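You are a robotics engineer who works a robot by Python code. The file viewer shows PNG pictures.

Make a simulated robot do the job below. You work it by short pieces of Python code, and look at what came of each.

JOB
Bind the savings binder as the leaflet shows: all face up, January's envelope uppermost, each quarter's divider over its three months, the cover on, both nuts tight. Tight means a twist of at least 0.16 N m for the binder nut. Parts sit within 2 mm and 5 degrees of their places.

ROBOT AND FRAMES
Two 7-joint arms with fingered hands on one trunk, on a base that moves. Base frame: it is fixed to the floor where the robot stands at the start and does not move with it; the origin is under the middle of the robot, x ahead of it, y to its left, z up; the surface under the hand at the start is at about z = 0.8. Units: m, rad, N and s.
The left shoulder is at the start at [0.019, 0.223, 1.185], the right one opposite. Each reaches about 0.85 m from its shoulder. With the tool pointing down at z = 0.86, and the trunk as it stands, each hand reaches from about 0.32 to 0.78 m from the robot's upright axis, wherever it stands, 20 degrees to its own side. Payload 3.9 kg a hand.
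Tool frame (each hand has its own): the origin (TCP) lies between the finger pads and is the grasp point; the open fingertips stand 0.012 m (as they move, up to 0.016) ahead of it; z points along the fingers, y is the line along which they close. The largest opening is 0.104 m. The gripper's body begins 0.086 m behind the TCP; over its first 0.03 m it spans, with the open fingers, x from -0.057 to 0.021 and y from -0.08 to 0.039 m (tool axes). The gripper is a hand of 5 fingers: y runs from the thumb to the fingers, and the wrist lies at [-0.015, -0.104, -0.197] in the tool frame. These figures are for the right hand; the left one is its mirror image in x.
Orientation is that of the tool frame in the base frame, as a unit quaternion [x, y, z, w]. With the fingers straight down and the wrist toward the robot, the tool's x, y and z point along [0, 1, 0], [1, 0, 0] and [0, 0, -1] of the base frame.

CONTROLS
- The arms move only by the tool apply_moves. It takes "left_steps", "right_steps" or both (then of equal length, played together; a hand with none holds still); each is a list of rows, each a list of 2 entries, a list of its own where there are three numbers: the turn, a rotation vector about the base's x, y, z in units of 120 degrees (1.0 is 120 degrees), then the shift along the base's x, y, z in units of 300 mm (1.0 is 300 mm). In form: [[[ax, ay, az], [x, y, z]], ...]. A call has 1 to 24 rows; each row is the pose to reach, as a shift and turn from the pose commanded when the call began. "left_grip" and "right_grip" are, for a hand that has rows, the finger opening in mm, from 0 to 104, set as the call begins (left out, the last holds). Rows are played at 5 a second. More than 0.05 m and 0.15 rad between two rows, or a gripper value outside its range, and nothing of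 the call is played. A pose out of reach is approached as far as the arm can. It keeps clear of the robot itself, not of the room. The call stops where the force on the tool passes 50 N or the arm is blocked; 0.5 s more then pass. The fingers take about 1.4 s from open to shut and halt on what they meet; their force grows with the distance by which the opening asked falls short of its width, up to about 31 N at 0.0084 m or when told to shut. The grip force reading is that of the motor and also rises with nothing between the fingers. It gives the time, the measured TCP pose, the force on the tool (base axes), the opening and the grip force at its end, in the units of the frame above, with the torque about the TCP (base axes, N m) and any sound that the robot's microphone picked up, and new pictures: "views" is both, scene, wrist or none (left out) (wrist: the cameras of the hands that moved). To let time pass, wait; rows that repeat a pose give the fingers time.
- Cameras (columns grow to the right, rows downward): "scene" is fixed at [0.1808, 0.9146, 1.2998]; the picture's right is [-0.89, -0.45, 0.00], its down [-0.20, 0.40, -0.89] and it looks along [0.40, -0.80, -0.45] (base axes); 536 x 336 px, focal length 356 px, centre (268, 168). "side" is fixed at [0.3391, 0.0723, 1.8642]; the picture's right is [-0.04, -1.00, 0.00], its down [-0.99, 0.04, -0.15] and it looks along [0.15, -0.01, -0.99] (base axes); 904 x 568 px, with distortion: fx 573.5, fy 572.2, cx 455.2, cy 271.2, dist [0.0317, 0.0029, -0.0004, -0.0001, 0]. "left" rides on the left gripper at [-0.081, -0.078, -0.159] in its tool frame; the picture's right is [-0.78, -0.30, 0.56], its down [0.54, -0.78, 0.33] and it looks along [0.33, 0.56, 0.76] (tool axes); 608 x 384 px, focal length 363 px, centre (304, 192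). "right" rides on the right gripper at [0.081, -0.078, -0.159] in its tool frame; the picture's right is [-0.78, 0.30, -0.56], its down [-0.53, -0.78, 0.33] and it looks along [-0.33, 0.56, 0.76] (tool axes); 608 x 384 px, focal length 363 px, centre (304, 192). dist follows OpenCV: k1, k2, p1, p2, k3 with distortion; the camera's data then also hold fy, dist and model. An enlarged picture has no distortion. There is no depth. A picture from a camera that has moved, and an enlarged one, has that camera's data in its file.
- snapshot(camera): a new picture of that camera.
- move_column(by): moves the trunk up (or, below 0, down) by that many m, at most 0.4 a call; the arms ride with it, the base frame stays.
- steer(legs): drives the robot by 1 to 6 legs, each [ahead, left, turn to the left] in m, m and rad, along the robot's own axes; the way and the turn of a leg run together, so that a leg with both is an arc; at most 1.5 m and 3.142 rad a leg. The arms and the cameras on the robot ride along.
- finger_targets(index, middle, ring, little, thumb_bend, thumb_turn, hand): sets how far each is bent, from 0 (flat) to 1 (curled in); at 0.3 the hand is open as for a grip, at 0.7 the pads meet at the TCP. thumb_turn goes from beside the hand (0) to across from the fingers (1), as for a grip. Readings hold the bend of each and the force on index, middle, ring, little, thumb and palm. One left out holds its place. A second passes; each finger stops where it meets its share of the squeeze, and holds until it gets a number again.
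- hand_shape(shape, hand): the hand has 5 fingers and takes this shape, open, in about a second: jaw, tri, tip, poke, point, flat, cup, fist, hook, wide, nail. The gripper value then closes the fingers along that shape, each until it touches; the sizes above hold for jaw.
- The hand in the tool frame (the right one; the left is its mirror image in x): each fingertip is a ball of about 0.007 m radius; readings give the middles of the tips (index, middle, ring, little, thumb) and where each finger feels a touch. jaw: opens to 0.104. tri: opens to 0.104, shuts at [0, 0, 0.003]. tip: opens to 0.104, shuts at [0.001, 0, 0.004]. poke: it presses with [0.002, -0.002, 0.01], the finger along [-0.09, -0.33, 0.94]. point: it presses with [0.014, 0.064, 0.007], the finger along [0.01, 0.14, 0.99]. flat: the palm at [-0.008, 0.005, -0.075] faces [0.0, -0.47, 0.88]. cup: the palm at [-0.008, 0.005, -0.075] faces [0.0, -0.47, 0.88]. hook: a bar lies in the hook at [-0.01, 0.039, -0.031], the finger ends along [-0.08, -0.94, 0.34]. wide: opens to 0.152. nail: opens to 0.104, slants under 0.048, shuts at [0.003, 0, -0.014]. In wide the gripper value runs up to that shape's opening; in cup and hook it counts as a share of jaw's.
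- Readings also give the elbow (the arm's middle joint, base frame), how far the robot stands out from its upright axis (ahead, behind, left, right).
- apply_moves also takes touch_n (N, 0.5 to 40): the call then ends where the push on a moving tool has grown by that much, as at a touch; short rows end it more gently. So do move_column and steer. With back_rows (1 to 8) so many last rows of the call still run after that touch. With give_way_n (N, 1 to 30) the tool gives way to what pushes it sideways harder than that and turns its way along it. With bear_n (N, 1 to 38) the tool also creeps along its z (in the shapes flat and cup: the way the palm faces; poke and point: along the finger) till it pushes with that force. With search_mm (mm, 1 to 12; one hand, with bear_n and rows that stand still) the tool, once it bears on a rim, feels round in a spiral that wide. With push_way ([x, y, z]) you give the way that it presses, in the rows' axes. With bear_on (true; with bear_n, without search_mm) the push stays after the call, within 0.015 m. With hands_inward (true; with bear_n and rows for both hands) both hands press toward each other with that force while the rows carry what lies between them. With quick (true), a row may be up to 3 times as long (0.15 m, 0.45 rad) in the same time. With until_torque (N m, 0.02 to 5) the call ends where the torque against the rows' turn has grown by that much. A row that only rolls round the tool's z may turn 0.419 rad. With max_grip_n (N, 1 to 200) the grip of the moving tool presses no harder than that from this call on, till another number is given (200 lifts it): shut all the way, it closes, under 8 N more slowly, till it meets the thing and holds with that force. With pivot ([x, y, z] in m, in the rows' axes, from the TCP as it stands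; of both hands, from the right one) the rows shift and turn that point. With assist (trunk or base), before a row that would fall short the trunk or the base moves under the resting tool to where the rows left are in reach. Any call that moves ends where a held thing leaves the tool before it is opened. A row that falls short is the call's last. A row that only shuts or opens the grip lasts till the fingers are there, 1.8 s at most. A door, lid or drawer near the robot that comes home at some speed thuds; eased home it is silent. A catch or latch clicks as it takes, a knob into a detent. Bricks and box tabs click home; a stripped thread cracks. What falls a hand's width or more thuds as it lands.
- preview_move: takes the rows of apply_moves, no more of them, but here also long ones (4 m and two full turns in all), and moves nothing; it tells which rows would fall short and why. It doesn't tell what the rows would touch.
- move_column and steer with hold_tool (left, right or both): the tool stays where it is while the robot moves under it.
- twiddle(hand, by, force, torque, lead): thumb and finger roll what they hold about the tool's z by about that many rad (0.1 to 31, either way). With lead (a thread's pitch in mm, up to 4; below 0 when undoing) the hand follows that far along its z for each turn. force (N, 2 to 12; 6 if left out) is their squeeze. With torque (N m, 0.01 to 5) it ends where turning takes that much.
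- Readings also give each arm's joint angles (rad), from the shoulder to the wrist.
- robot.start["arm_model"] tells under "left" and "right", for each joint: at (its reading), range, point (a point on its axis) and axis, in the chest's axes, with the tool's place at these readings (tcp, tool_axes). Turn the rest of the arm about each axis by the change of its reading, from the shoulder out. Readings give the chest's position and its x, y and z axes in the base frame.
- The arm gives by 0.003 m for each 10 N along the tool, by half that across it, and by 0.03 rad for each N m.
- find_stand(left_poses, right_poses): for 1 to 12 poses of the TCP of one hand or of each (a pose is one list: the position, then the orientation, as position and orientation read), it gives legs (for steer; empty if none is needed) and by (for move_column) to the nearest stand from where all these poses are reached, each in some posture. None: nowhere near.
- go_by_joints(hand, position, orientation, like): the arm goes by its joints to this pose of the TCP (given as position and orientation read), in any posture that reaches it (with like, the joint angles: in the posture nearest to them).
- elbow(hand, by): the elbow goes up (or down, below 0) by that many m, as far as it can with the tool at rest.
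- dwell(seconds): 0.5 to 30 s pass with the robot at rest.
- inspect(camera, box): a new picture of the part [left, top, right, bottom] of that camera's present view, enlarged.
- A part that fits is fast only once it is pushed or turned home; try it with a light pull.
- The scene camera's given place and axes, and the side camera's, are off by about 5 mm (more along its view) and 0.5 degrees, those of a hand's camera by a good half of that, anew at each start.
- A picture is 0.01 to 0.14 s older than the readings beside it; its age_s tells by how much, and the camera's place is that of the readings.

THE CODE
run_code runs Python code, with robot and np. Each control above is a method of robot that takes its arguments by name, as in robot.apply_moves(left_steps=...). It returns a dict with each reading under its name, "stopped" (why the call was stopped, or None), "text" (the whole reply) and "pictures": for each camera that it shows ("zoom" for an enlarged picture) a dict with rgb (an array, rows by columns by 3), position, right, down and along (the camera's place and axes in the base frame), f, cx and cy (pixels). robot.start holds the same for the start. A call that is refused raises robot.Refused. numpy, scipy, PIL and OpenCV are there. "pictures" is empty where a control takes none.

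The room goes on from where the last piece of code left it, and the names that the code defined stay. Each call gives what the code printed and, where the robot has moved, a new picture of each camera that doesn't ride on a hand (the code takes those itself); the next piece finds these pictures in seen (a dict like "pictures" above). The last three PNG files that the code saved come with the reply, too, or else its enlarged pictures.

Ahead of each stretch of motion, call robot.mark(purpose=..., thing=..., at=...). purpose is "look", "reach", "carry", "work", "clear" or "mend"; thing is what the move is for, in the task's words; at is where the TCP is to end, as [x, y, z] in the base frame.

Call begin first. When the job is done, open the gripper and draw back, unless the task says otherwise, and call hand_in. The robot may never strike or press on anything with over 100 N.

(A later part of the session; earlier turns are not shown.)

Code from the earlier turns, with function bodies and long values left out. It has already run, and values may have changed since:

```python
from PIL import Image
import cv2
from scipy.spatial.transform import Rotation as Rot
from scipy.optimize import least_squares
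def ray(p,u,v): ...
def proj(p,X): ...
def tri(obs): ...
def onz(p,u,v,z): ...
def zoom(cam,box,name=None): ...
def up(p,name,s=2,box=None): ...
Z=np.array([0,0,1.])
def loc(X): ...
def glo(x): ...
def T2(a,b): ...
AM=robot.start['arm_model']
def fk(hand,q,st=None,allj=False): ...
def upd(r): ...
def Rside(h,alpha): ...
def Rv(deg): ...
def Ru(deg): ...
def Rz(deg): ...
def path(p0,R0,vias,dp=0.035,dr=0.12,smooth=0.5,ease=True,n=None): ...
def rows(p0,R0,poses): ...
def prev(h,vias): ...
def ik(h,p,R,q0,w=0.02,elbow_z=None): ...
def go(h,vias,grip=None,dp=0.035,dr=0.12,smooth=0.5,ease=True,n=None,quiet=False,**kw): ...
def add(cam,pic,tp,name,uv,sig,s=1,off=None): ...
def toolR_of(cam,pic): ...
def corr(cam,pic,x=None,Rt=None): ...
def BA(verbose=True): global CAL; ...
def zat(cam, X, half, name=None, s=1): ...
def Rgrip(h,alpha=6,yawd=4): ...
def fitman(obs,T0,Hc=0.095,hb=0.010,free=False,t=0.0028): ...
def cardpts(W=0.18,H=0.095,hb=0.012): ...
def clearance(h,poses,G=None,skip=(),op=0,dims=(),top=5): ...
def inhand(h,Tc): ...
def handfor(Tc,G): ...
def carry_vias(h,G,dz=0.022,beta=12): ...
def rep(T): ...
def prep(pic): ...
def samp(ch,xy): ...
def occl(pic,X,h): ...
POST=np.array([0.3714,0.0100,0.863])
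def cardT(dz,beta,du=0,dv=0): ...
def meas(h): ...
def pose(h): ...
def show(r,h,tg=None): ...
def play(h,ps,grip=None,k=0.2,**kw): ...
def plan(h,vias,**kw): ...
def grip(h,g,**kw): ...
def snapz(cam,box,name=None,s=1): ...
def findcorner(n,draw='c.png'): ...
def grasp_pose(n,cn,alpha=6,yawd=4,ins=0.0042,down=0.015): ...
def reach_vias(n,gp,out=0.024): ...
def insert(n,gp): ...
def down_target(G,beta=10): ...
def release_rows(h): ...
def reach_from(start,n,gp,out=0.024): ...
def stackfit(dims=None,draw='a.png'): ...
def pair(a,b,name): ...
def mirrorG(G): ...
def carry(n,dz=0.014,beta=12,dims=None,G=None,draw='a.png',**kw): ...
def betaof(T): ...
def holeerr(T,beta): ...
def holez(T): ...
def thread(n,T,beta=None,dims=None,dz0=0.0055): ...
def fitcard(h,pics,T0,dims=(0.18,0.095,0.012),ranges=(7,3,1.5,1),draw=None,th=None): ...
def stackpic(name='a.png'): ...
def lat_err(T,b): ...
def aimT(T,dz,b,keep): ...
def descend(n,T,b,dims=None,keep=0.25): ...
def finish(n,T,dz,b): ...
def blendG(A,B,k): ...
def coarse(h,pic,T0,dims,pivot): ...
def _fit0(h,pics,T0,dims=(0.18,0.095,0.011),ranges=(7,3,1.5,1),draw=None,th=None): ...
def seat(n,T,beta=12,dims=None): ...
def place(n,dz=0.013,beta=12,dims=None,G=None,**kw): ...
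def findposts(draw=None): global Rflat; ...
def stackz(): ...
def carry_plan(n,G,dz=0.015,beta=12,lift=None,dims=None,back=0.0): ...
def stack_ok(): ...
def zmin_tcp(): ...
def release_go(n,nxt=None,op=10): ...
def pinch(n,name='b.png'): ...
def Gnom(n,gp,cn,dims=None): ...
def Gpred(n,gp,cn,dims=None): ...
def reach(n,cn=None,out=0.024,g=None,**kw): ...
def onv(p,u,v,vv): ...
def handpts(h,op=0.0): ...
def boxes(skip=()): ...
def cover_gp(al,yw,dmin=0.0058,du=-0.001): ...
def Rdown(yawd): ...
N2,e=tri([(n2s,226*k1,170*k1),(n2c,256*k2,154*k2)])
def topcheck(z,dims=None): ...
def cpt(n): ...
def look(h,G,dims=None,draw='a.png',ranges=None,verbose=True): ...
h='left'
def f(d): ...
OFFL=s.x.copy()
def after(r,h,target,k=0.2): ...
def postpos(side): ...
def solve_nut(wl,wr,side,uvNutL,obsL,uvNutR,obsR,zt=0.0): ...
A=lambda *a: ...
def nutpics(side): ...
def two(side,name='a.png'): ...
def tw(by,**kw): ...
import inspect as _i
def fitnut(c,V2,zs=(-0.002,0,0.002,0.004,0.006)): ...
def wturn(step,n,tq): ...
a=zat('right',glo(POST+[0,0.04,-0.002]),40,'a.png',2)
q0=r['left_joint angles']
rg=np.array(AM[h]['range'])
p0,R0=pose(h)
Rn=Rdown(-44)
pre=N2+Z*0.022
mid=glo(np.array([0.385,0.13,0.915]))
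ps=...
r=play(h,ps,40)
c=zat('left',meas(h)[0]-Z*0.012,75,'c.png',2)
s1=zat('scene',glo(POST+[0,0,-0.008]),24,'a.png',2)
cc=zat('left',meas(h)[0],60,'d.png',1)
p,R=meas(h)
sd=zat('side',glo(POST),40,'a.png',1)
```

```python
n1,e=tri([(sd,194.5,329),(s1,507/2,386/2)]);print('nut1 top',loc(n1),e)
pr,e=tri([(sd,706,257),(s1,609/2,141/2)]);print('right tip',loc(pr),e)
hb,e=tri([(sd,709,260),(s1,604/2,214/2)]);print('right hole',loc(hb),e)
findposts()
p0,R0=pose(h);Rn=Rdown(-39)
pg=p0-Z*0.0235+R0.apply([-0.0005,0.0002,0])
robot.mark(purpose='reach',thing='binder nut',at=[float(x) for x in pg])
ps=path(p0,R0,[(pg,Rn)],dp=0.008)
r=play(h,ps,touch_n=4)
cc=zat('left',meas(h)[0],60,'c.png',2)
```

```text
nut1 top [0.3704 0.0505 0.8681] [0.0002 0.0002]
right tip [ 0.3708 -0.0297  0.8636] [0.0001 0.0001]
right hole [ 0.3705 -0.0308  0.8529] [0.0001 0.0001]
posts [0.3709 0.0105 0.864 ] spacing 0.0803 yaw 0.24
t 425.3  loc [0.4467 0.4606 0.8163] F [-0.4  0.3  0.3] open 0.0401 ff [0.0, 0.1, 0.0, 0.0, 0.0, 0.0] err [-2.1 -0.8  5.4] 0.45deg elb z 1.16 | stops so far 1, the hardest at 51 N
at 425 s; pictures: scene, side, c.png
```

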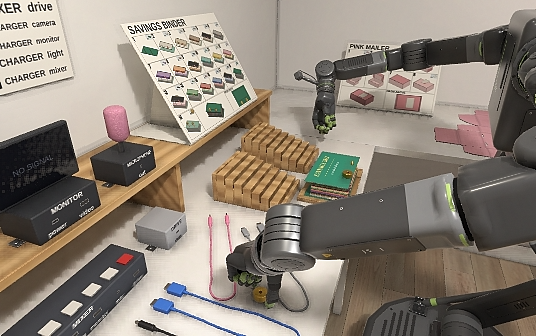

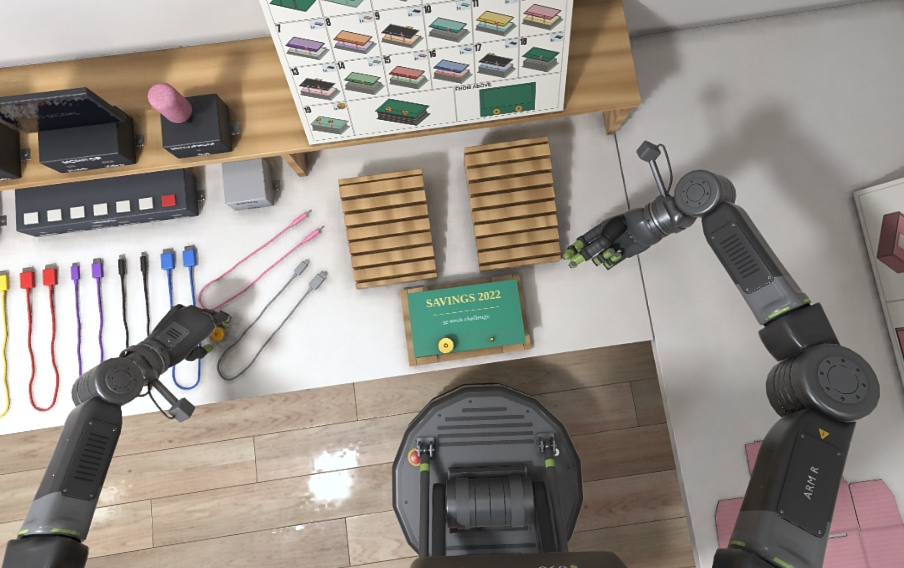

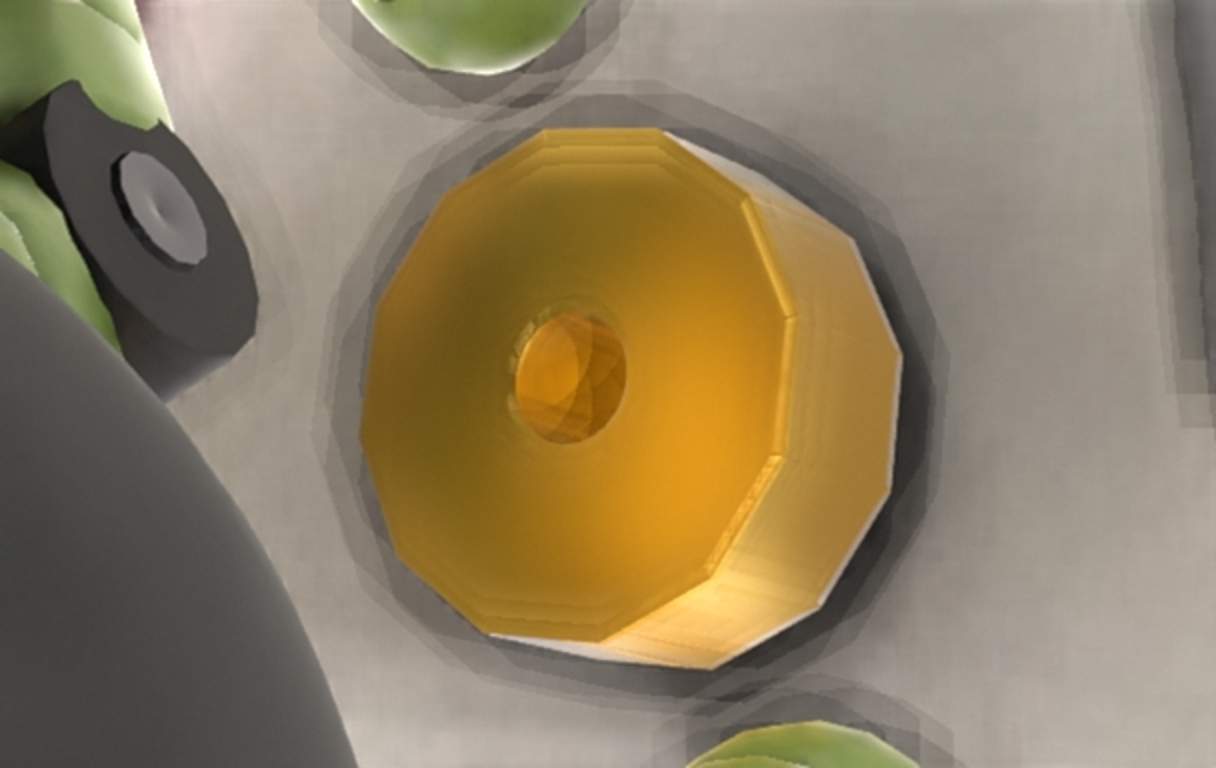

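```python
r=grip(h,0,max_grip_n=16)
print(r['left_fingertips'][0],r['left_fingertips'][4],r.get('left_touch'))
assert 0.017<r['left_opening']<0.027
p0,R0=pose(h);Rp=Rdown(-95)
hov=postpos(-1)+Z*0.025
ps=path(p0,R0,[(p0+Z*0.035,R0,0.014),(glo(np.array([0.425,0.36,0.905])),Rdown(-48)),(glo(np.array([0.376,0.06,0.915])),Rdown(-88)),(hov+Z*0.016,Rp,0.028),(hov,Rp,0.012)],dp=0.036,dr=0.12)
print(len(ps),clearance(h,ps,op=0.026,top=6));assert len(ps)<=24
print([tuple((loc(p)*1e3).round()) for p,R in ps[-9:]])
robot.mark(purpose='carry',thing='binder nut',at=[float(x) for x in hov])
r=play(h,ps)
print(r['left_fingertips'][0],r['left_fingertips'][4],r.get('left_touch'))
wl=zat('left',meas(h)[0]-Z*0.014,75,'a.png',2);wr=zat('right',glo(POST+[0,-0.006,0.008]),52,'b.png',2)
```

```text
t 426.9  loc [0.4468 0.4608 0.8165] F [ 0.9 -0.4  0. ] open 0.0208 ff [11.6, 0.1, 0.0, 0.1, 11.5, 0.0] err [-1.7 -0.7  5.4] 0.36deg elb z 1.16 | stops so far 1, the hardest at 51 N
[-0.0001, 0.0152, 0.0041] [-0.0001, -0.0201, 0.0033] [[0.0009, 0.0109, 0.0037], None, None, None, [0.0023, -0.0154, 0.003]]
20 [('hand', 'nut2', np.float64(-0.6), 'row', 0.0, 'pt', 0), ('hand', 'table', np.float64(10.5), 'row', 0.0, 'pt', 5), ('hand', 'postR', np.float64(20.5), 'row', 18.75, 'pt', 0), ('hand', 'stack', np.float64(25.5), 'row', 18.75, 'pt', 0), ('hand', 'postL', np.float64(37.5), 'row', 15.0, 'pt', 15), ('hand', 'frame', np.float64(68.0), 'row', 18.75, 'pt', 0)]
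[(np.float64(393.0), np.float64(162.0), np.float64(912.0)), (np.float64(387.0), np.float64(127.0), np.float64(913.0)), (np.float64(381.0), np.float64(92.0), np.float64(914.0)), (np.float64(377.0), np.float64(58.0), np.float64(914.0)), (np.float64(374.0), np.float64(30.0), np.float64(912.0)), (np.float64(373.0), np.float64(2.0), np.float64(909.0)), (np.float64(371.0), np.float64(-22.0), np.float64(904.0)), (np.float64(371.0), np.float64(-29.0), np.float64(895.0)), (np.float64(371.0), np.float64(-30.0), np.float64(889.0))]
t 432.1  loc [ 0.37   -0.0303  0.8961] F [-0.6  0.4 -0.3] open 0.0204 ff [11.3, 0.0, 0.0, 0.0, 11.2, 0.1] err [-1.  -0.7  7.1] 0.32deg elb z 1.09 | stops so far 1, the hardest at 51 N
[-0.0001, 0.0152, 0.0041] [0.0002, -0.0191, 0.0016] [[0.0004, 0.0112, 0.0043], None, None, None, [0.0018, -0.0148, 0.0019]]
at 432 s; pictures: scene, side, a.png, b.png
```

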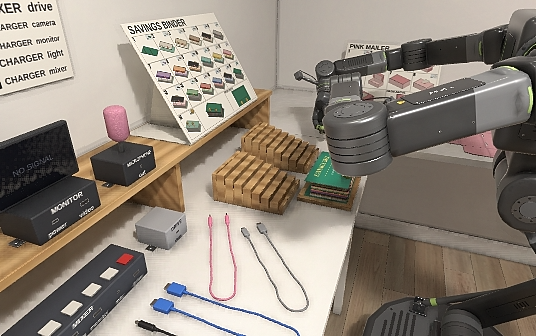

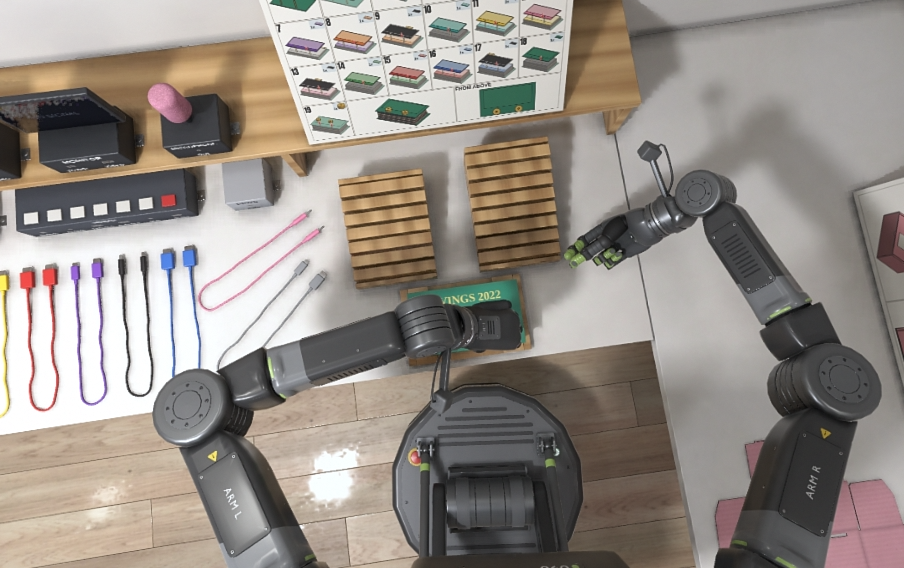

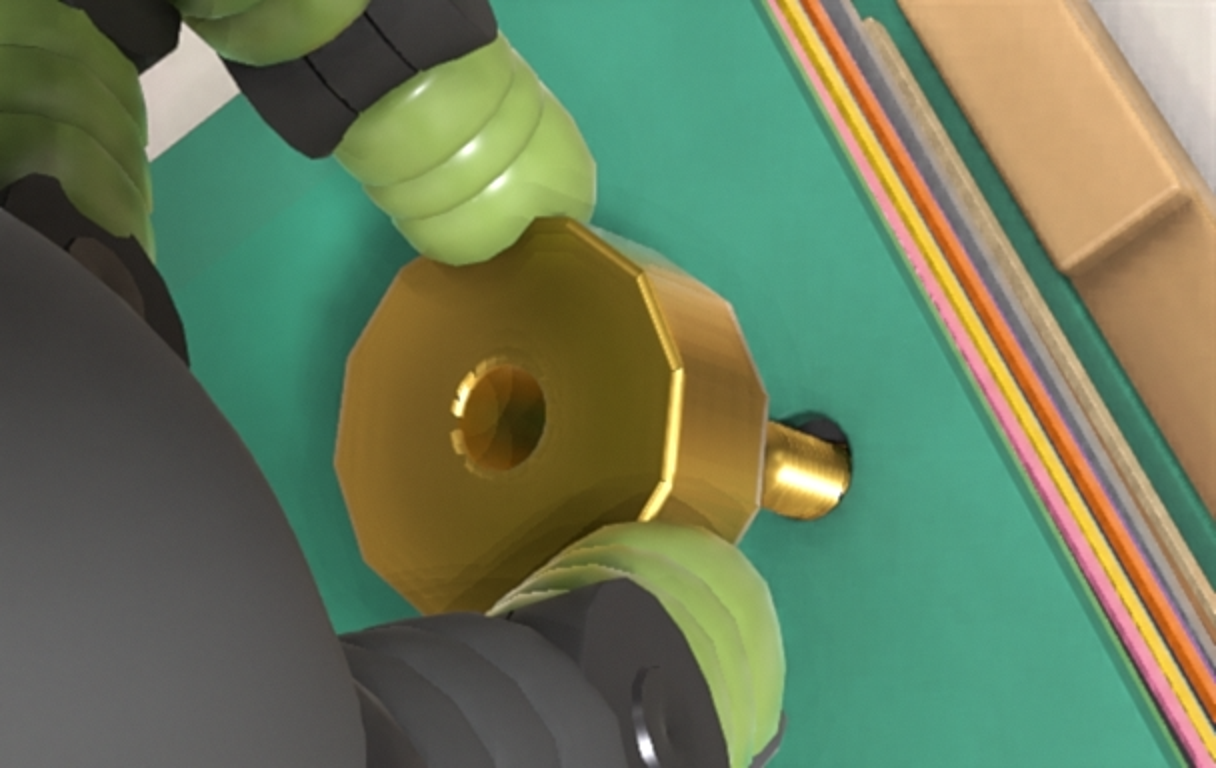

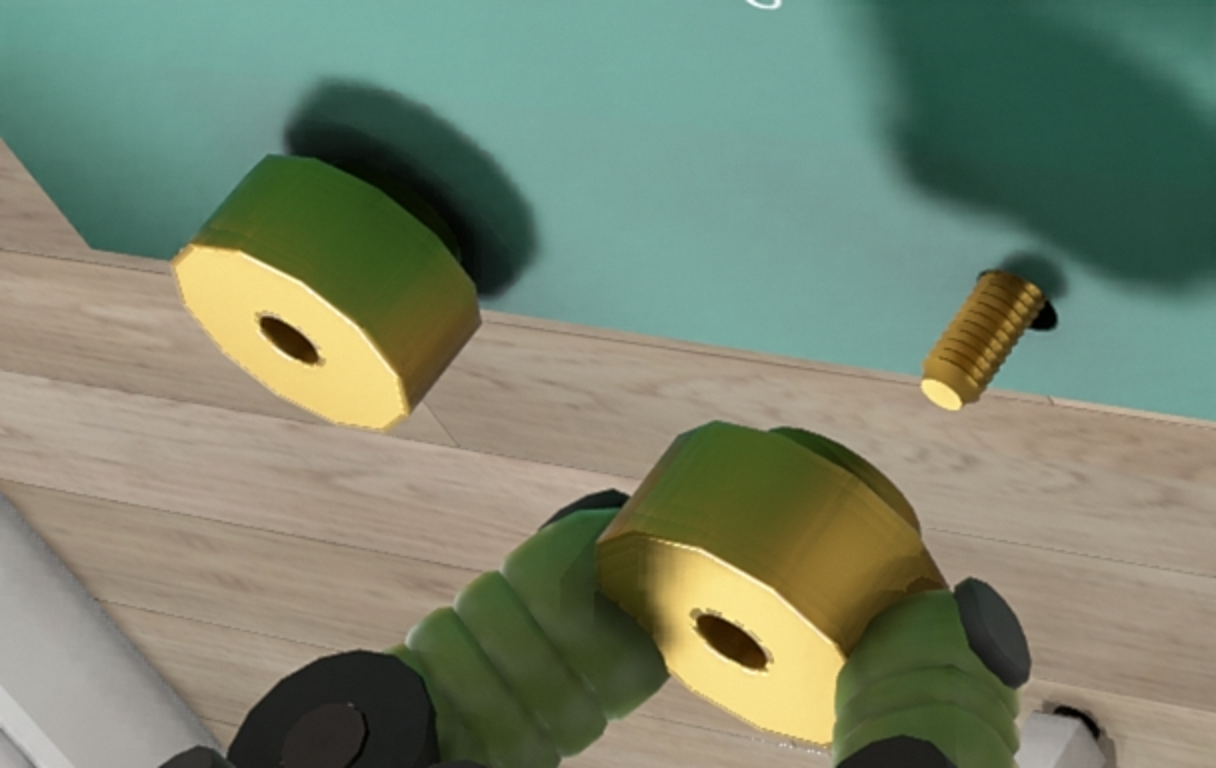

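```python
A=lambda u,v:np.array([u,v])/2.
def nutfit(wl,wr,Ltop,Lbot,Lhole,Lbase,Rhole,Rtip,Rn1,Rtop=(),Rbot=()):
    p,R=meas(h)
    def ring(x,dz):
        Rr=Rot.from_rotvec([x[3],x[4],0])*Rz(np.degrees(x[5]));an=np.radians(np.arange(12)*30.)
        return x[:3]+Rr.apply(np.stack([0.0133*np.cos(an),0.0133*np.sin(an),np.full(12,dz)],1))
    def near(pic,P,uv):
        Q=np.array([proj(pic,X) for X in P]);return Q[np.linalg.norm(Q-uv,axis=1).argmin()]-uv
    def f(x):
        a=dict(wl);a['position']=wl['position']+x[6:9];b=dict(wr);b['position']=wr['position']+x[9:12]
        T=ring(x,0);B=ring(x,-0.012+x[12]);e=[]
        e+=[near(a,T,A(*u))/1.5 for u in Ltop]+[near(a,B,A(*u))/1.5 for u in Lbot]+[near(b,T,A(*u))/1.5 for u in Rtop]+[near(b,B,A(*u))/1.5 for u in Rbot]
        e+=[proj(a,x[:3])-A(*Lhole),proj(b,x[:3])-A(*Rhole),(proj(b,pr)-A(*Rtip))/0.7,(proj(b,n1)-A(*Rn1))/1.5]
        if Lbase is not None:e+=[(proj(a,pr-Z*0.0107)-A(*Lbase))/1.5]
        e+=[x[6:9]/0.004,x[9:12]/0.003,[x[12]/0.0005]]
        return np.concatenate(e)
    best=None
    for y in np.radians([0,8,15,23]):
        s=least_squares(f,np.r_[p+OFFL,0,0,y,np.zeros(7)],x_scale=np.r_[[1e-3]*3,[0.02]*3,[1e-3]*7])
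        if best is None or s.cost<best.cost:best=s
    x=best.x;ax=Rot.from_rotvec([x[3],x[4],0]).apply(Z);bot=x[:3]-ax*0.015
    print('cost',round(best.cost,1),'top-tip',(loc(x[:3]-pr)*1e3).round(1),'bottom-tip',(loc(bot-pr)*1e3).round(1),'axis lean deg (u,v)',np.degrees(loc(ax)[:2]).round(1),'cam offs',(loc(x[6:9])*1e3).round(1),(loc(x[9:12])*1e3).round(1),'top in tool',(R.inv().apply(x[:3]-x[6:9]-p)*1e3).round(1))
    return x[:3],bot,ax
top,bot,ax=nutfit(wl,wr,[(570,217),(640,272),(682,368),(672,484),(424,612),(362,558),(335,462),(347,357),(402,268)],[(733,303),(768,398),(760,505)],(501,417),(808,474),(731,640),(942,393),(289,339),Rtop=[(598,545),(636,531),(700,548),(775,595),(838,655)],Rbot=[(685,432),(716,421)])
print(loc(pose(h)[0]),loc(meas(h)[0]))
```

```text
cost 953.4 top-tip [ 2.7 -1.  27.6] bottom-tip [ 1.5 -1.6 12.7] axis lean deg (u,v) [4.4 2.3] cam offs [ 1.6 -3.  -0.7] [-0.8  1.6 -3. ] top in tool [ 1.6 -2.8  4.2]
[ 0.3709 -0.0295  0.8896] [ 0.37   -0.0303  0.8961]
at 432 s; pictures: none, as the robot has not moved
```

```python
def nutfit(wl,wr,Ltop,Lbot,Lhole,Lbase,Rhole,Rtip,Rn1,Rtop=(),Rbot=()):
    p,R=meas(h)
    def ring(x,dz):
        Rr=Rot.from_rotvec([x[3],x[4],0])*Rot.from_rotvec([0,0,x[5]]);an=np.radians(np.arange(12)*30.)
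        return x[:3]+Rr.apply(np.stack([0.0133*np.cos(an),0.0133*np.sin(an),np.full(12,dz)],1))
    def near(pic,P,uv):
        Q=np.array([proj(pic,X) for X in P]);return Q[np.linalg.norm(Q-uv,axis=1).argmin()]-uv
    def cams(x):
        a=dict(wl);a['position']=wl['position']+x[6:9];b=dict(wr);b['position']=wr['position']+x[9:12];return a,b
    def f(x):
        a,b=cams(x)
        T=ring(x,0);B=ring(x,-0.012+x[12]);e=[]
        e+=[near(a,T,A(*u))/1.5 for u in Ltop]+[near(a,B,A(*u))/1.5 for u in Lbot]+[near(b,T,A(*u))/1.5 for u in Rtop]+[near(b,B,A(*u))/1.5 for u in Rbot]
        e+=[proj(a,x[:3])-A(*Lhole),proj(b,x[:3])-A(*Rhole),(proj(b,pr)-A(*Rtip))/0.7,(proj(b,n1)-A(*Rn1))/1.5]
        if Lbase is not None:e+=[(proj(a,pr-Z*0.0107)-A(*Lbase))/1.5]
        e+=[x[6:9]/0.004,x[9:12]/0.003,[x[12]/0.001]]
        return np.concatenate(e)
    best=None
    for y in np.radians([0,8,15,23]):
        s=least_squares(f,np.r_[p+OFFL,0,0,y,np.zeros(7)],x_scale=np.r_[[1e-3]*3,[0.02]*3,[1e-3]*7],loss='soft_l1')
        if best is None or s.cost<best.cost:best=s
    x=best.x;ax=Rot.from_rotvec([x[3],x[4],0]).apply(Z);bot=x[:3]-ax*0.015
    print('cost',round(best.cost,1),'top-tip',(loc(x[:3]-pr)*1e3).round(1),'bottom-tip',(loc(bot-pr)*1e3).round(1),'axis lean deg (u,v)',np.degrees(loc(ax)[:2]).round(1),'cam offs',(loc(x[6:9])*1e3).round(1),(loc(x[9:12])*1e3).round(1),'top in tool',(R.inv().apply(x[:3]-x[6:9]-p)*1e3).round(1),'h',round(12-x[12]*1e3,1))
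    print(best.fun.round(0))
    for pic,nm in zip(cams(x),('a.png','b.png')):
        im=np.ascontiguousarray(np.asarray(Image.fromarray(np.asarray(pic['rgb']).astype(np.uint8)).resize((1216,768),Image.LANCZOS)))
        for X in list(ring(x,0))+list(ring(x,-0.012+x[12]))+[x[:3],bot,pr,pr-Z*0.0107,n1]:
            cv2.circle(im,tuple(int(round(v)) for v in proj(pic,X)*2),3,(255,0,255),-1)
        Image.fromarray(im).save(nm)
    return x[:3],bot,ax
top,bot,ax=nutfit(wl,wr,[(570,217),(640,272),(682,368),(672,484),(424,612),(362,558),(335,462),(347,357),(402,268)],[(733,303),(768,398),(760,505)],(501,417),(808,474),(731,640),(942,393),(289,339),Rtop=[(598,545),(636,531)],Rbot=[(685,432),(716,421)])
```

```text
cost 9.6 top-tip [ 2.8  0.8 27.2] bottom-tip [ 2.6  0.6 12.2] axis lean deg (u,v) [0.9 0.5] cam offs [ 1.  -3.4 -0.7] [ 1.6 -1.  -1.5] top in tool [ 2.1 -4.9  4.6] h 11.2
[-0. -0.  1. -0. -0.  0. -1. -1.  3.  3.  1. -0. -0. -0.  0. -0. -0. -0. -1.  1.  0.  0. -0.  1. -0. -1. -1. -0. -1.  0.  1. -1.  0. -0. -0.  0.  0.  0.  0.
 -1. -0.  1.  0. -1. -0.  1. -0. -0.  1.]
Traceback (most recent call last):
  File "code120", line 31, in <module>
    top,bot,ax=nutfit(wl,wr,[(570,217),(640,272),(682,368),(672,484),(424,612),(362,558),(335,462),(347,357),(402,268)],[(733,303),(768,398),(760,505)],(501,417),(808,474),(731,640),(942,393),(289,339),Rtop=[(598,545),(636,531)],Rbot=[(685,432),(716,421)])
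               ~~~~~~^^^^^^^^^^^^^^^^^^^^^^^^^^^^^^^^^^^^^^^^^^^^^^^^^^^^^^^^^^^^^^^^^^^^^^^^^^^^^^^^^^^^^^^^^^^^^^^^^^^^^^^^^^^^^^^^^^^^^^^^^^^^^^^^^^^^^^^^^^^^^^^^^^^^^^^^^^^^^^^^^^^^^^^^^^^^^^^^^^^^^^^^^^^^^^^^^^^^^^^^^^^^^^^^^^^^^^^^^^^^^^^^^^^^^^^^^^^
  File "code120", line 28, in nutfit
    cv2.circle(im,tuple(int(round(v)) for v in proj(pic,X)*2),3,(255,0,255),-1)
    ~~~~~~~~~~^^^^^^^^^^^^^^^^^^^^^^^^^^^^^^^^^^^^^^^^^^^^^^^^^^^^^^^^^^^^^^^^^
cv2.error: OpenCV(4.12.0) :-1: error: (-5:Bad argument) in function 'circle'
> Overload resolution failed:
>  - img marked as output argument, but provided NumPy array marked as readonly
>  - Expected Ptr<cv::UMat> for argument 'img'
at 432 s; pictures: none, as the robot has not moved
```

```python
src=_i.getsource(nutfit).replace("im=np.ascontiguousarray(np.asarray(","im=np.array(np.asarray(");exec(src)
top,bot,ax=nutfit(wl,wr,[(570,217),(640,272),(682,368),(672,484),(424,612),(362,558),(335,462),(347,357),(402,268)],[(733,303),(768,398),(760,505)],(501,417),(808,474),(731,640),(942,393),(289,339),Rtop=[(598,545),(636,531)],Rbot=[(685,432),(716,421)])
cc=zat('left',meas(h)[0],60,'c.png',2)
```

```text
cost 9.6 top-tip [ 2.8  0.8 27.2] bottom-tip [ 2.6  0.6 12.2] axis lean deg (u,v) [0.9 0.5] cam offs [ 1.  -3.4 -0.7] [ 1.6 -1.  -1.5] top in tool [ 2.1 -4.9  4.6] h 11.2
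[-0. -0.  1. -0. -0.  0. -1. -1.  3.  3.  1. -0. -0. -0.  0. -0. -0. -0. -1.  1.  0.  0. -0.  1. -0. -1. -1. -0. -1.  0.  1. -1.  0. -0. -0.  0.  0.  0.  0.
 -1. -0.  1.  0. -1. -0.  1. -0. -0.  1.]
at 432 s; pictures: a.png, b.png, c.png
```

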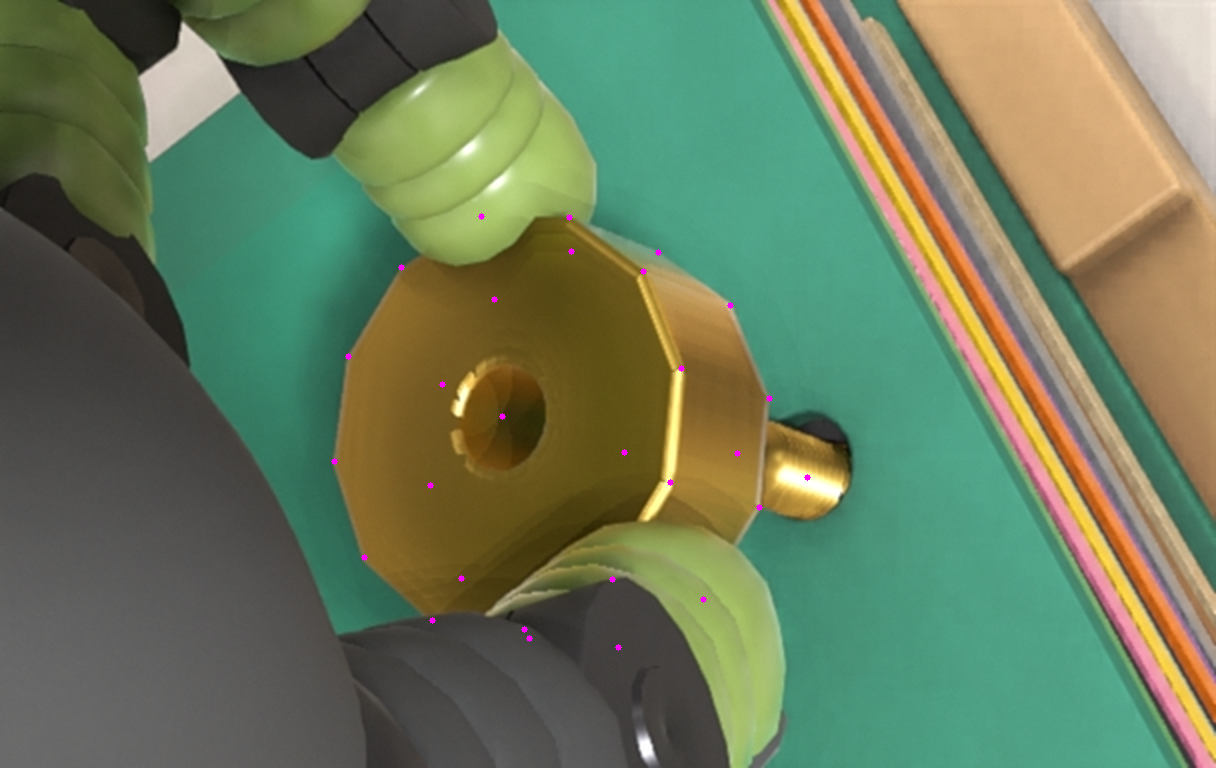

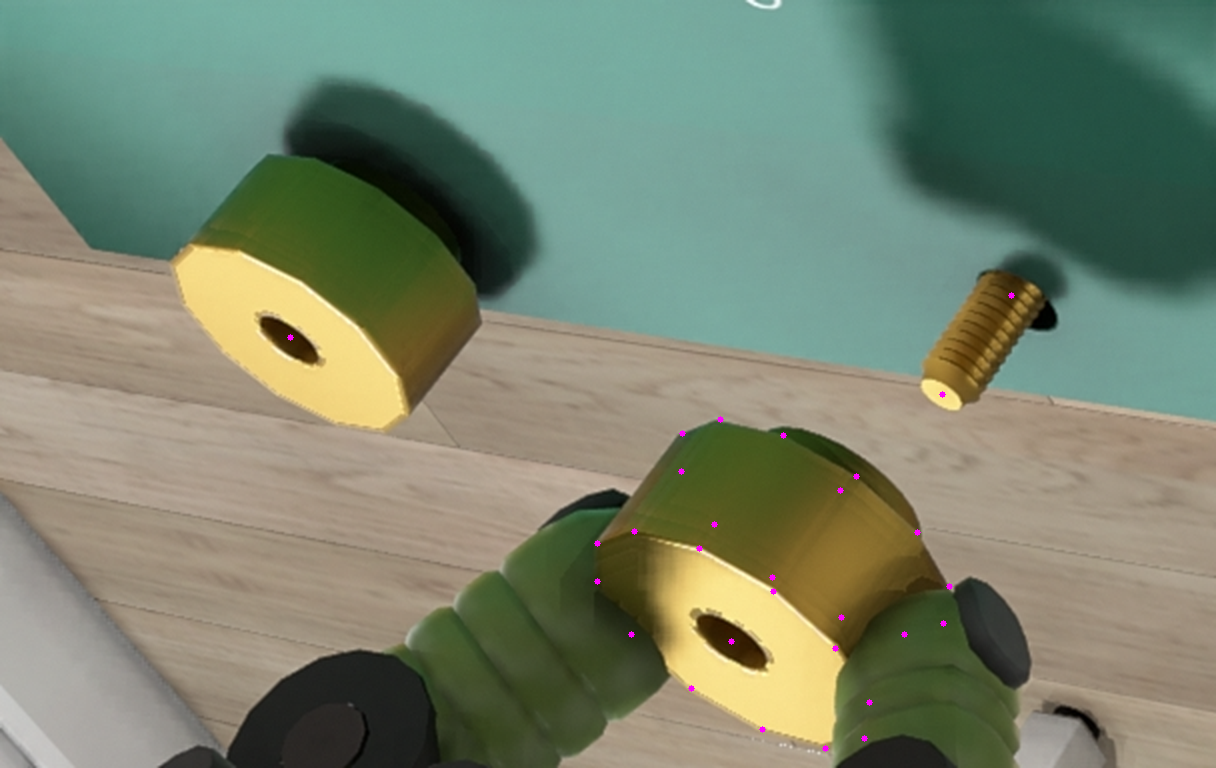

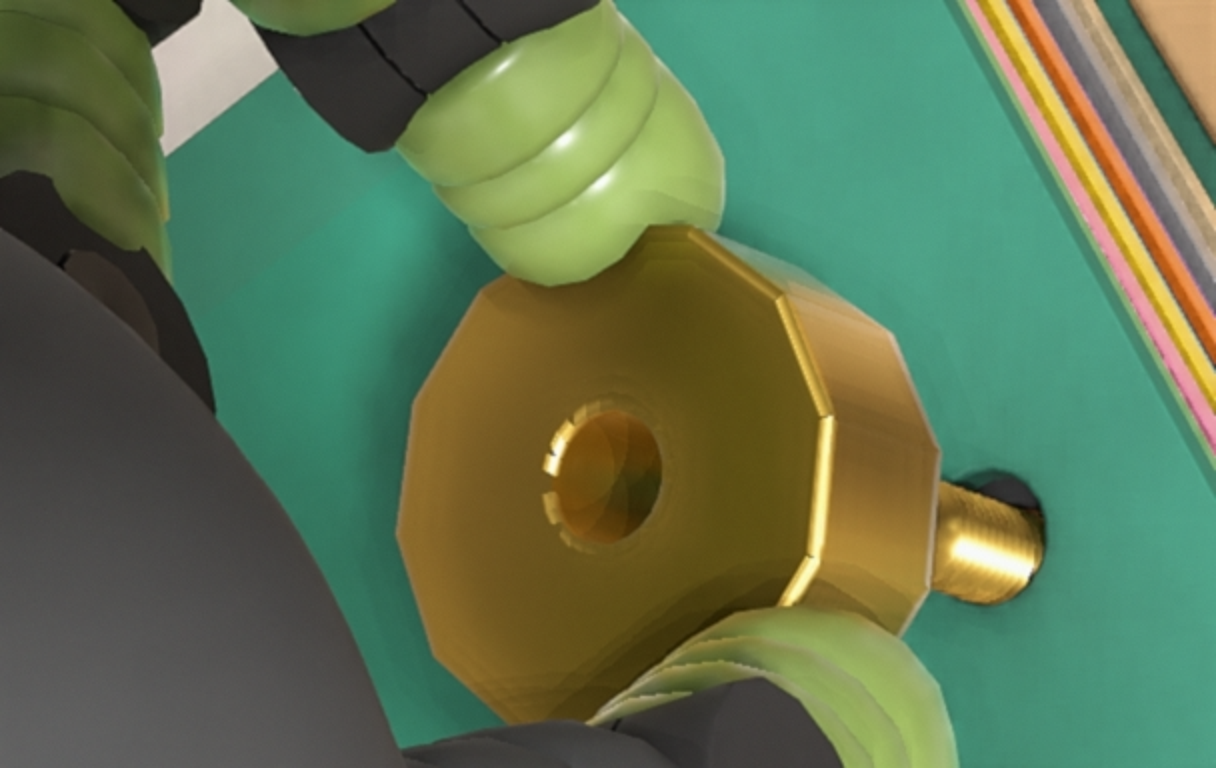

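```python
Xb,e=tri([(sd,835,412),(s1,795/2,492/2)]);print('block corner',loc(Xb),e)
a_=dict(wl);a_['position']=wl['position']+glo(np.array([1.0,-3.4,-0.7])*1e-3)
print(proj(a_,Xb)*2)
LM=[onz(a_,*A(1179,187),Xb[2]),onz(a_,*A(1066,268),Xb[2])];print([loc(x) for x in LM])
p0,R0=pose(h)
tg=p0+glo(np.array([-0.0021,-0.0005,-0.009]))
robot.mark(purpose='carry',thing='binder nut',at=[float(x) for x in tg])
r=play(h,path(p0,R0,[(tg,R0)],dp=0.004),k=0)
wl=zat('left',meas(h)[0]-Z*0.014,75,'a.png',2);wr=zat('right',glo(POST+[0,-0.006,0.008]),52,'b.png',2)
```

```text
block corner [ 0.3443 -0.0507  0.8081] [0. 0.]
[1178.344   186.3983]
[array([ 0.3443, -0.0506,  0.8081]), array([ 0.3566, -0.0504,  0.8081])]
t 433.2  loc [ 0.3688 -0.0328  0.8844] F [ 1.  -0.3 -0.2] open 0.0204 ff [11.3, 0.1, 0.1, 0.0, 11.0, 0.0] err [ 0.  -2.7  3.8] 0.54deg elb z 1.09 | stops so far 1, the hardest at 51 N
at 433 s; pictures: scene, side, a.png, b.png
```

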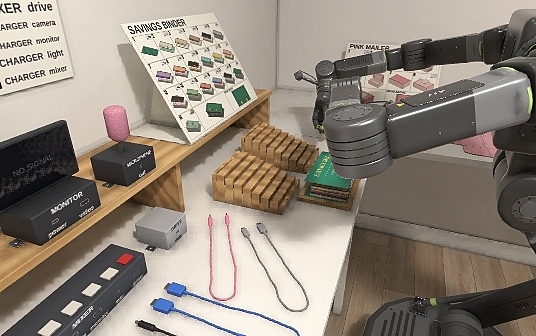

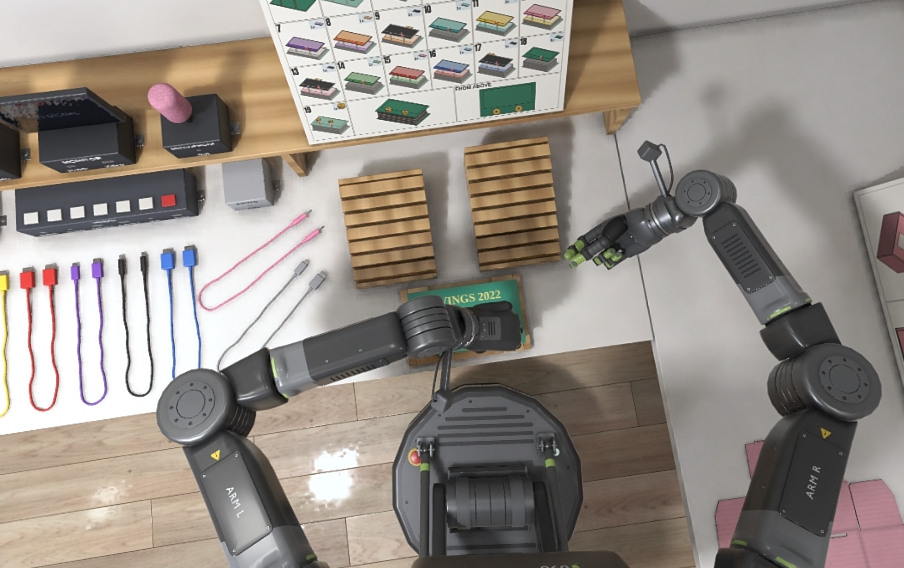

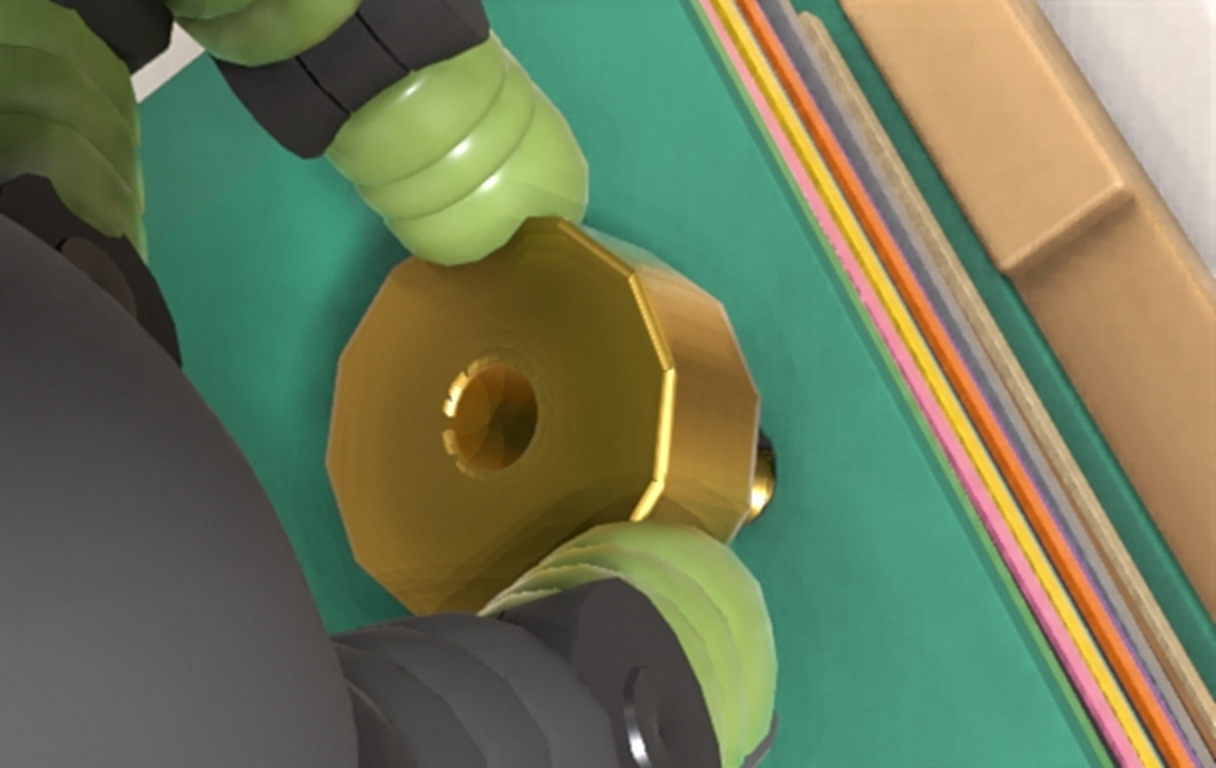

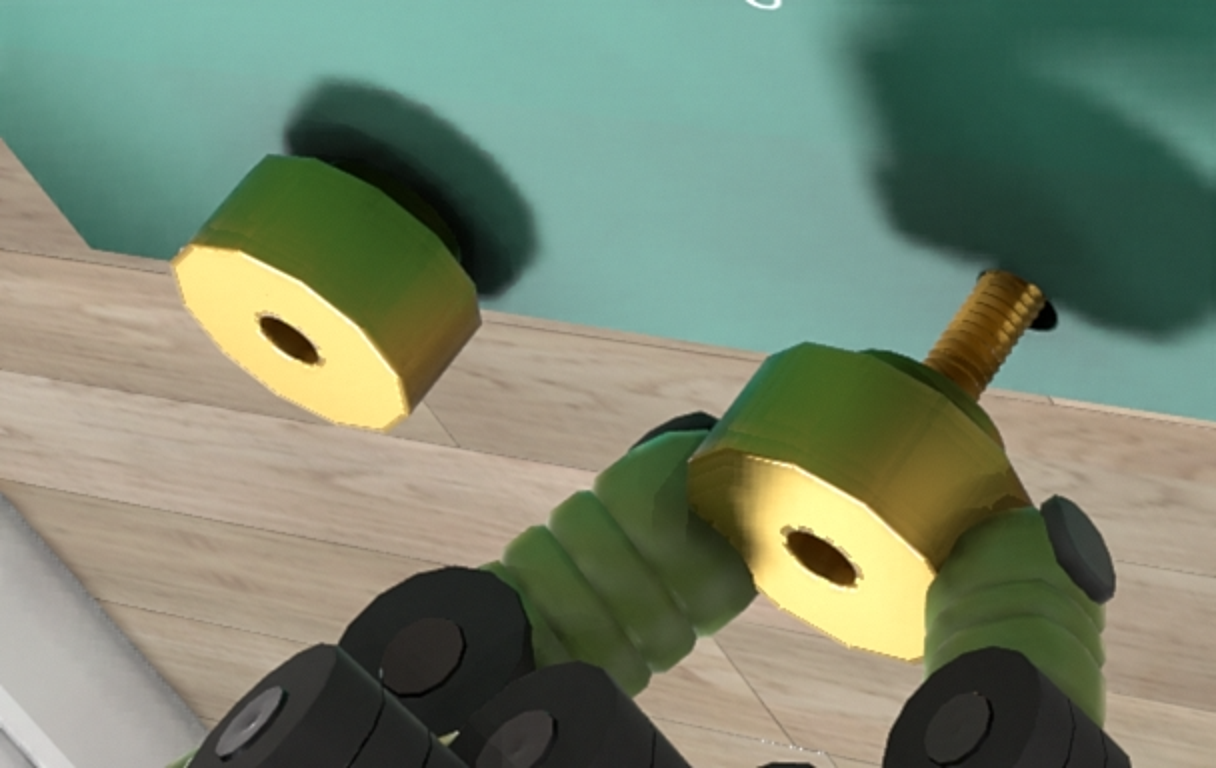

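```python
src=src.replace("Rtop=(),Rbot=()):","Rtop=(),Rbot=(),lm=()):").replace("        e+=[x[6:9]/0.004","        e+=[(proj(a,X)-A(*u))/1.5 for X,u in zip(LM,lm)]\n        e+=[x[6:9]/0.004");exec(src)
d=np.array([-8,0])
Lt=[np.array(u)+d for u in [(570,217),(640,272),(682,368),(672,484),(362,558),(335,462),(347,357),(402,268)]];Lb=[np.array(u)+d for u in [(733,303),(768,398),(760,505)]]
top,bot,ax=nutfit(wl,wr,Lt,Lb,(493,417),(733,479),(822,558),(942,393),(289,339),Rtop=[(688,462),(726,448)],Rbot=[(772,354),(806,342)],lm=[(1122,186),(1003,268)])
```

```text
cost 7.2 top-tip [ 1.4 -0.7 17.8] bottom-tip [ 1.2 -0.9  2.8] axis lean deg (u,v) [0.7 0.7] cam offs [ 1.8 -4.3 -1.9] [ 1.2 -0.6 -1.7] top in tool [ 0.9 -6.8  1.1] h 11.2
[-0.  0.  1. -0. -0.  0. -0. -1.  1. -0. -0. -0.  0. -0. -0.  0. -1.  1.  0. -0. -0.  0.  0.  0.  0.  0. -0.  0.  1. -1.  1. -0. -1.  0.  0.  0.  0. -1. -1.
  2. -0. -1.  1. -0.  1. -1. -0.  0. -0. -1.  1.]
at 433 s; pictures: a.png, b.png
```

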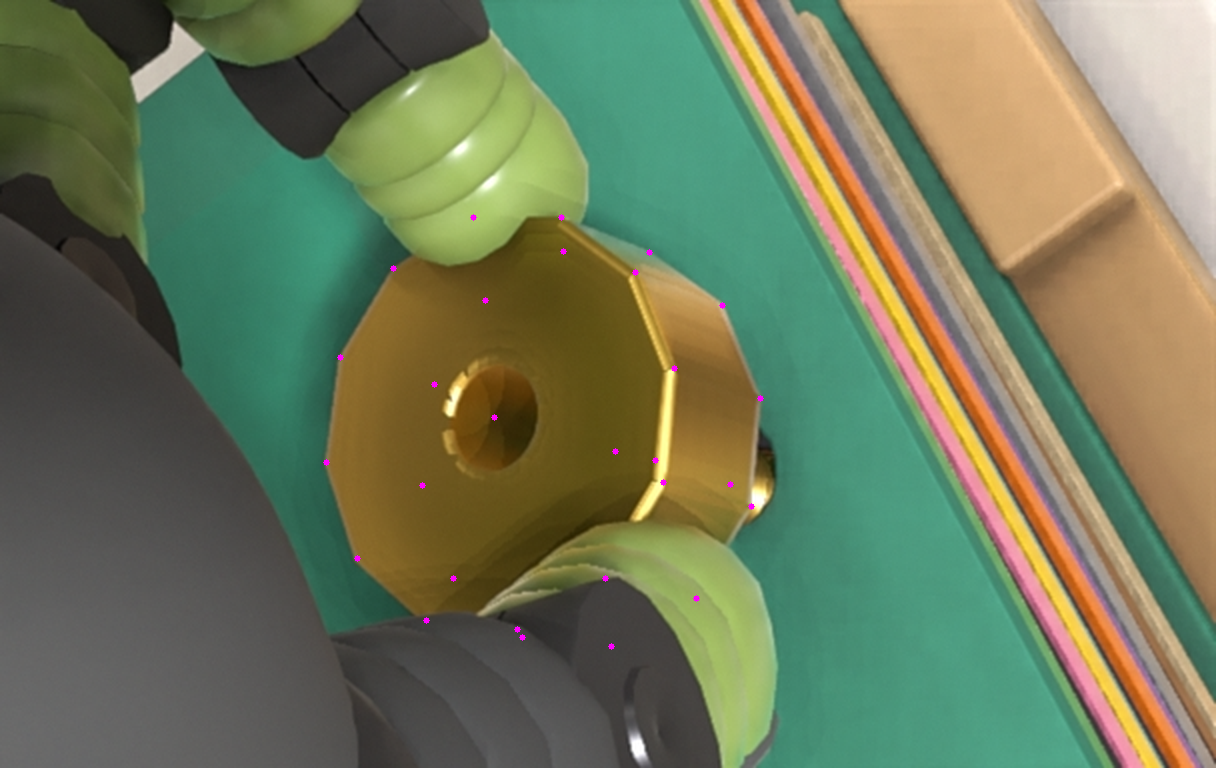

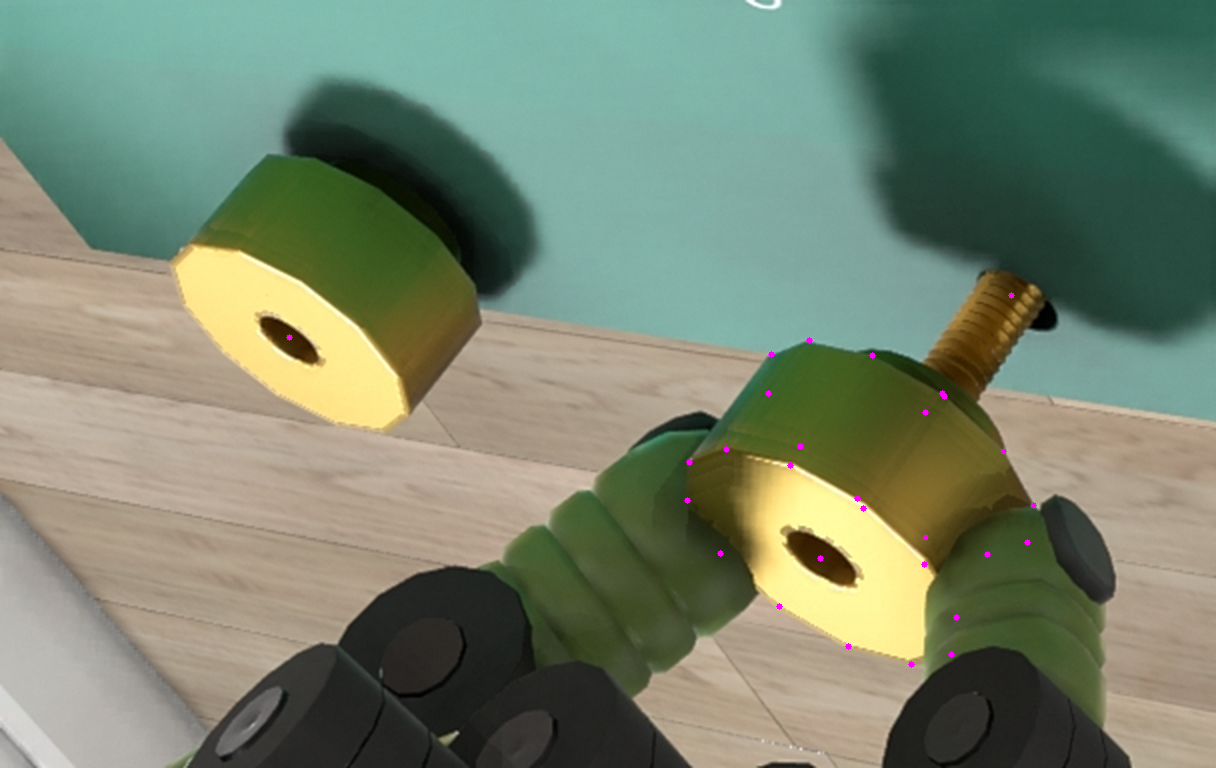

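```python
p0,R0=pose(h);c0=glo(np.array([-0.001,0.0007,0]))
ps=[(p0+c0*0.7-Z*0.0005,R0),(p0+c0-Z*0.0015,R0)]+[(p0+c0-Z*d,R0) for d in (0.003,0.0045,0.006,0.0075,0.009,0.0105,0.012)]
robot.mark(purpose='carry',thing='binder nut',at=[float(x) for x in ps[-3][0]])
z0=meas(h)[0][2]
r=play(h,ps,k=0,touch_n=2.5);print('sank',z0-meas(h)[0][2],r['left_fingertips'][0],r['left_fingertips'][4],r.get('left_touch'))
wl=zat('left',meas(h)[0]-Z*0.014,75,'a.png',2);wr=zat('right',glo(POST+[0,-0.006,0.008]),52,'b.png',2)
```

```text
t 435.4 stopped in row 8 (left hand): the force on the tool changed by as much as was asked; the commanded pose now lies on the row's line, as far along as the tool got loc [ 0.3667 -0.0313  0.8776] F [-0.4 -0.9 -2. ] open 0.0200 ff [14.0, 0.0, 0.1, 0.1, 12.0, 0.0] err [-1.1 -2.   9. ] 0.54deg elb z 1.09 | stops so far 1, the hardest at 51 N | stopped in row 8 (left hand) the force on the tool changed by as much as was asked; the commanded pose now lies on the row's line, as far along as the tool got
   !! pose reset stopped in row 8 (left hand): the force on the tool changed by as much as was asked; the commanded pose now lies on the row's line, as far along as the tool got [-0.8 -1.1  4.8]
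sank 0.006799999999999917 [-0.0001, 0.0152, 0.0041] [-0.0007, -0.0178, 0.0018] [[0.001, 0.0108, 0.0041], None, None, None, [0.0011, -0.014, 0.0014]]
at 435 s; pictures: scene, side, a.png, b.png
```

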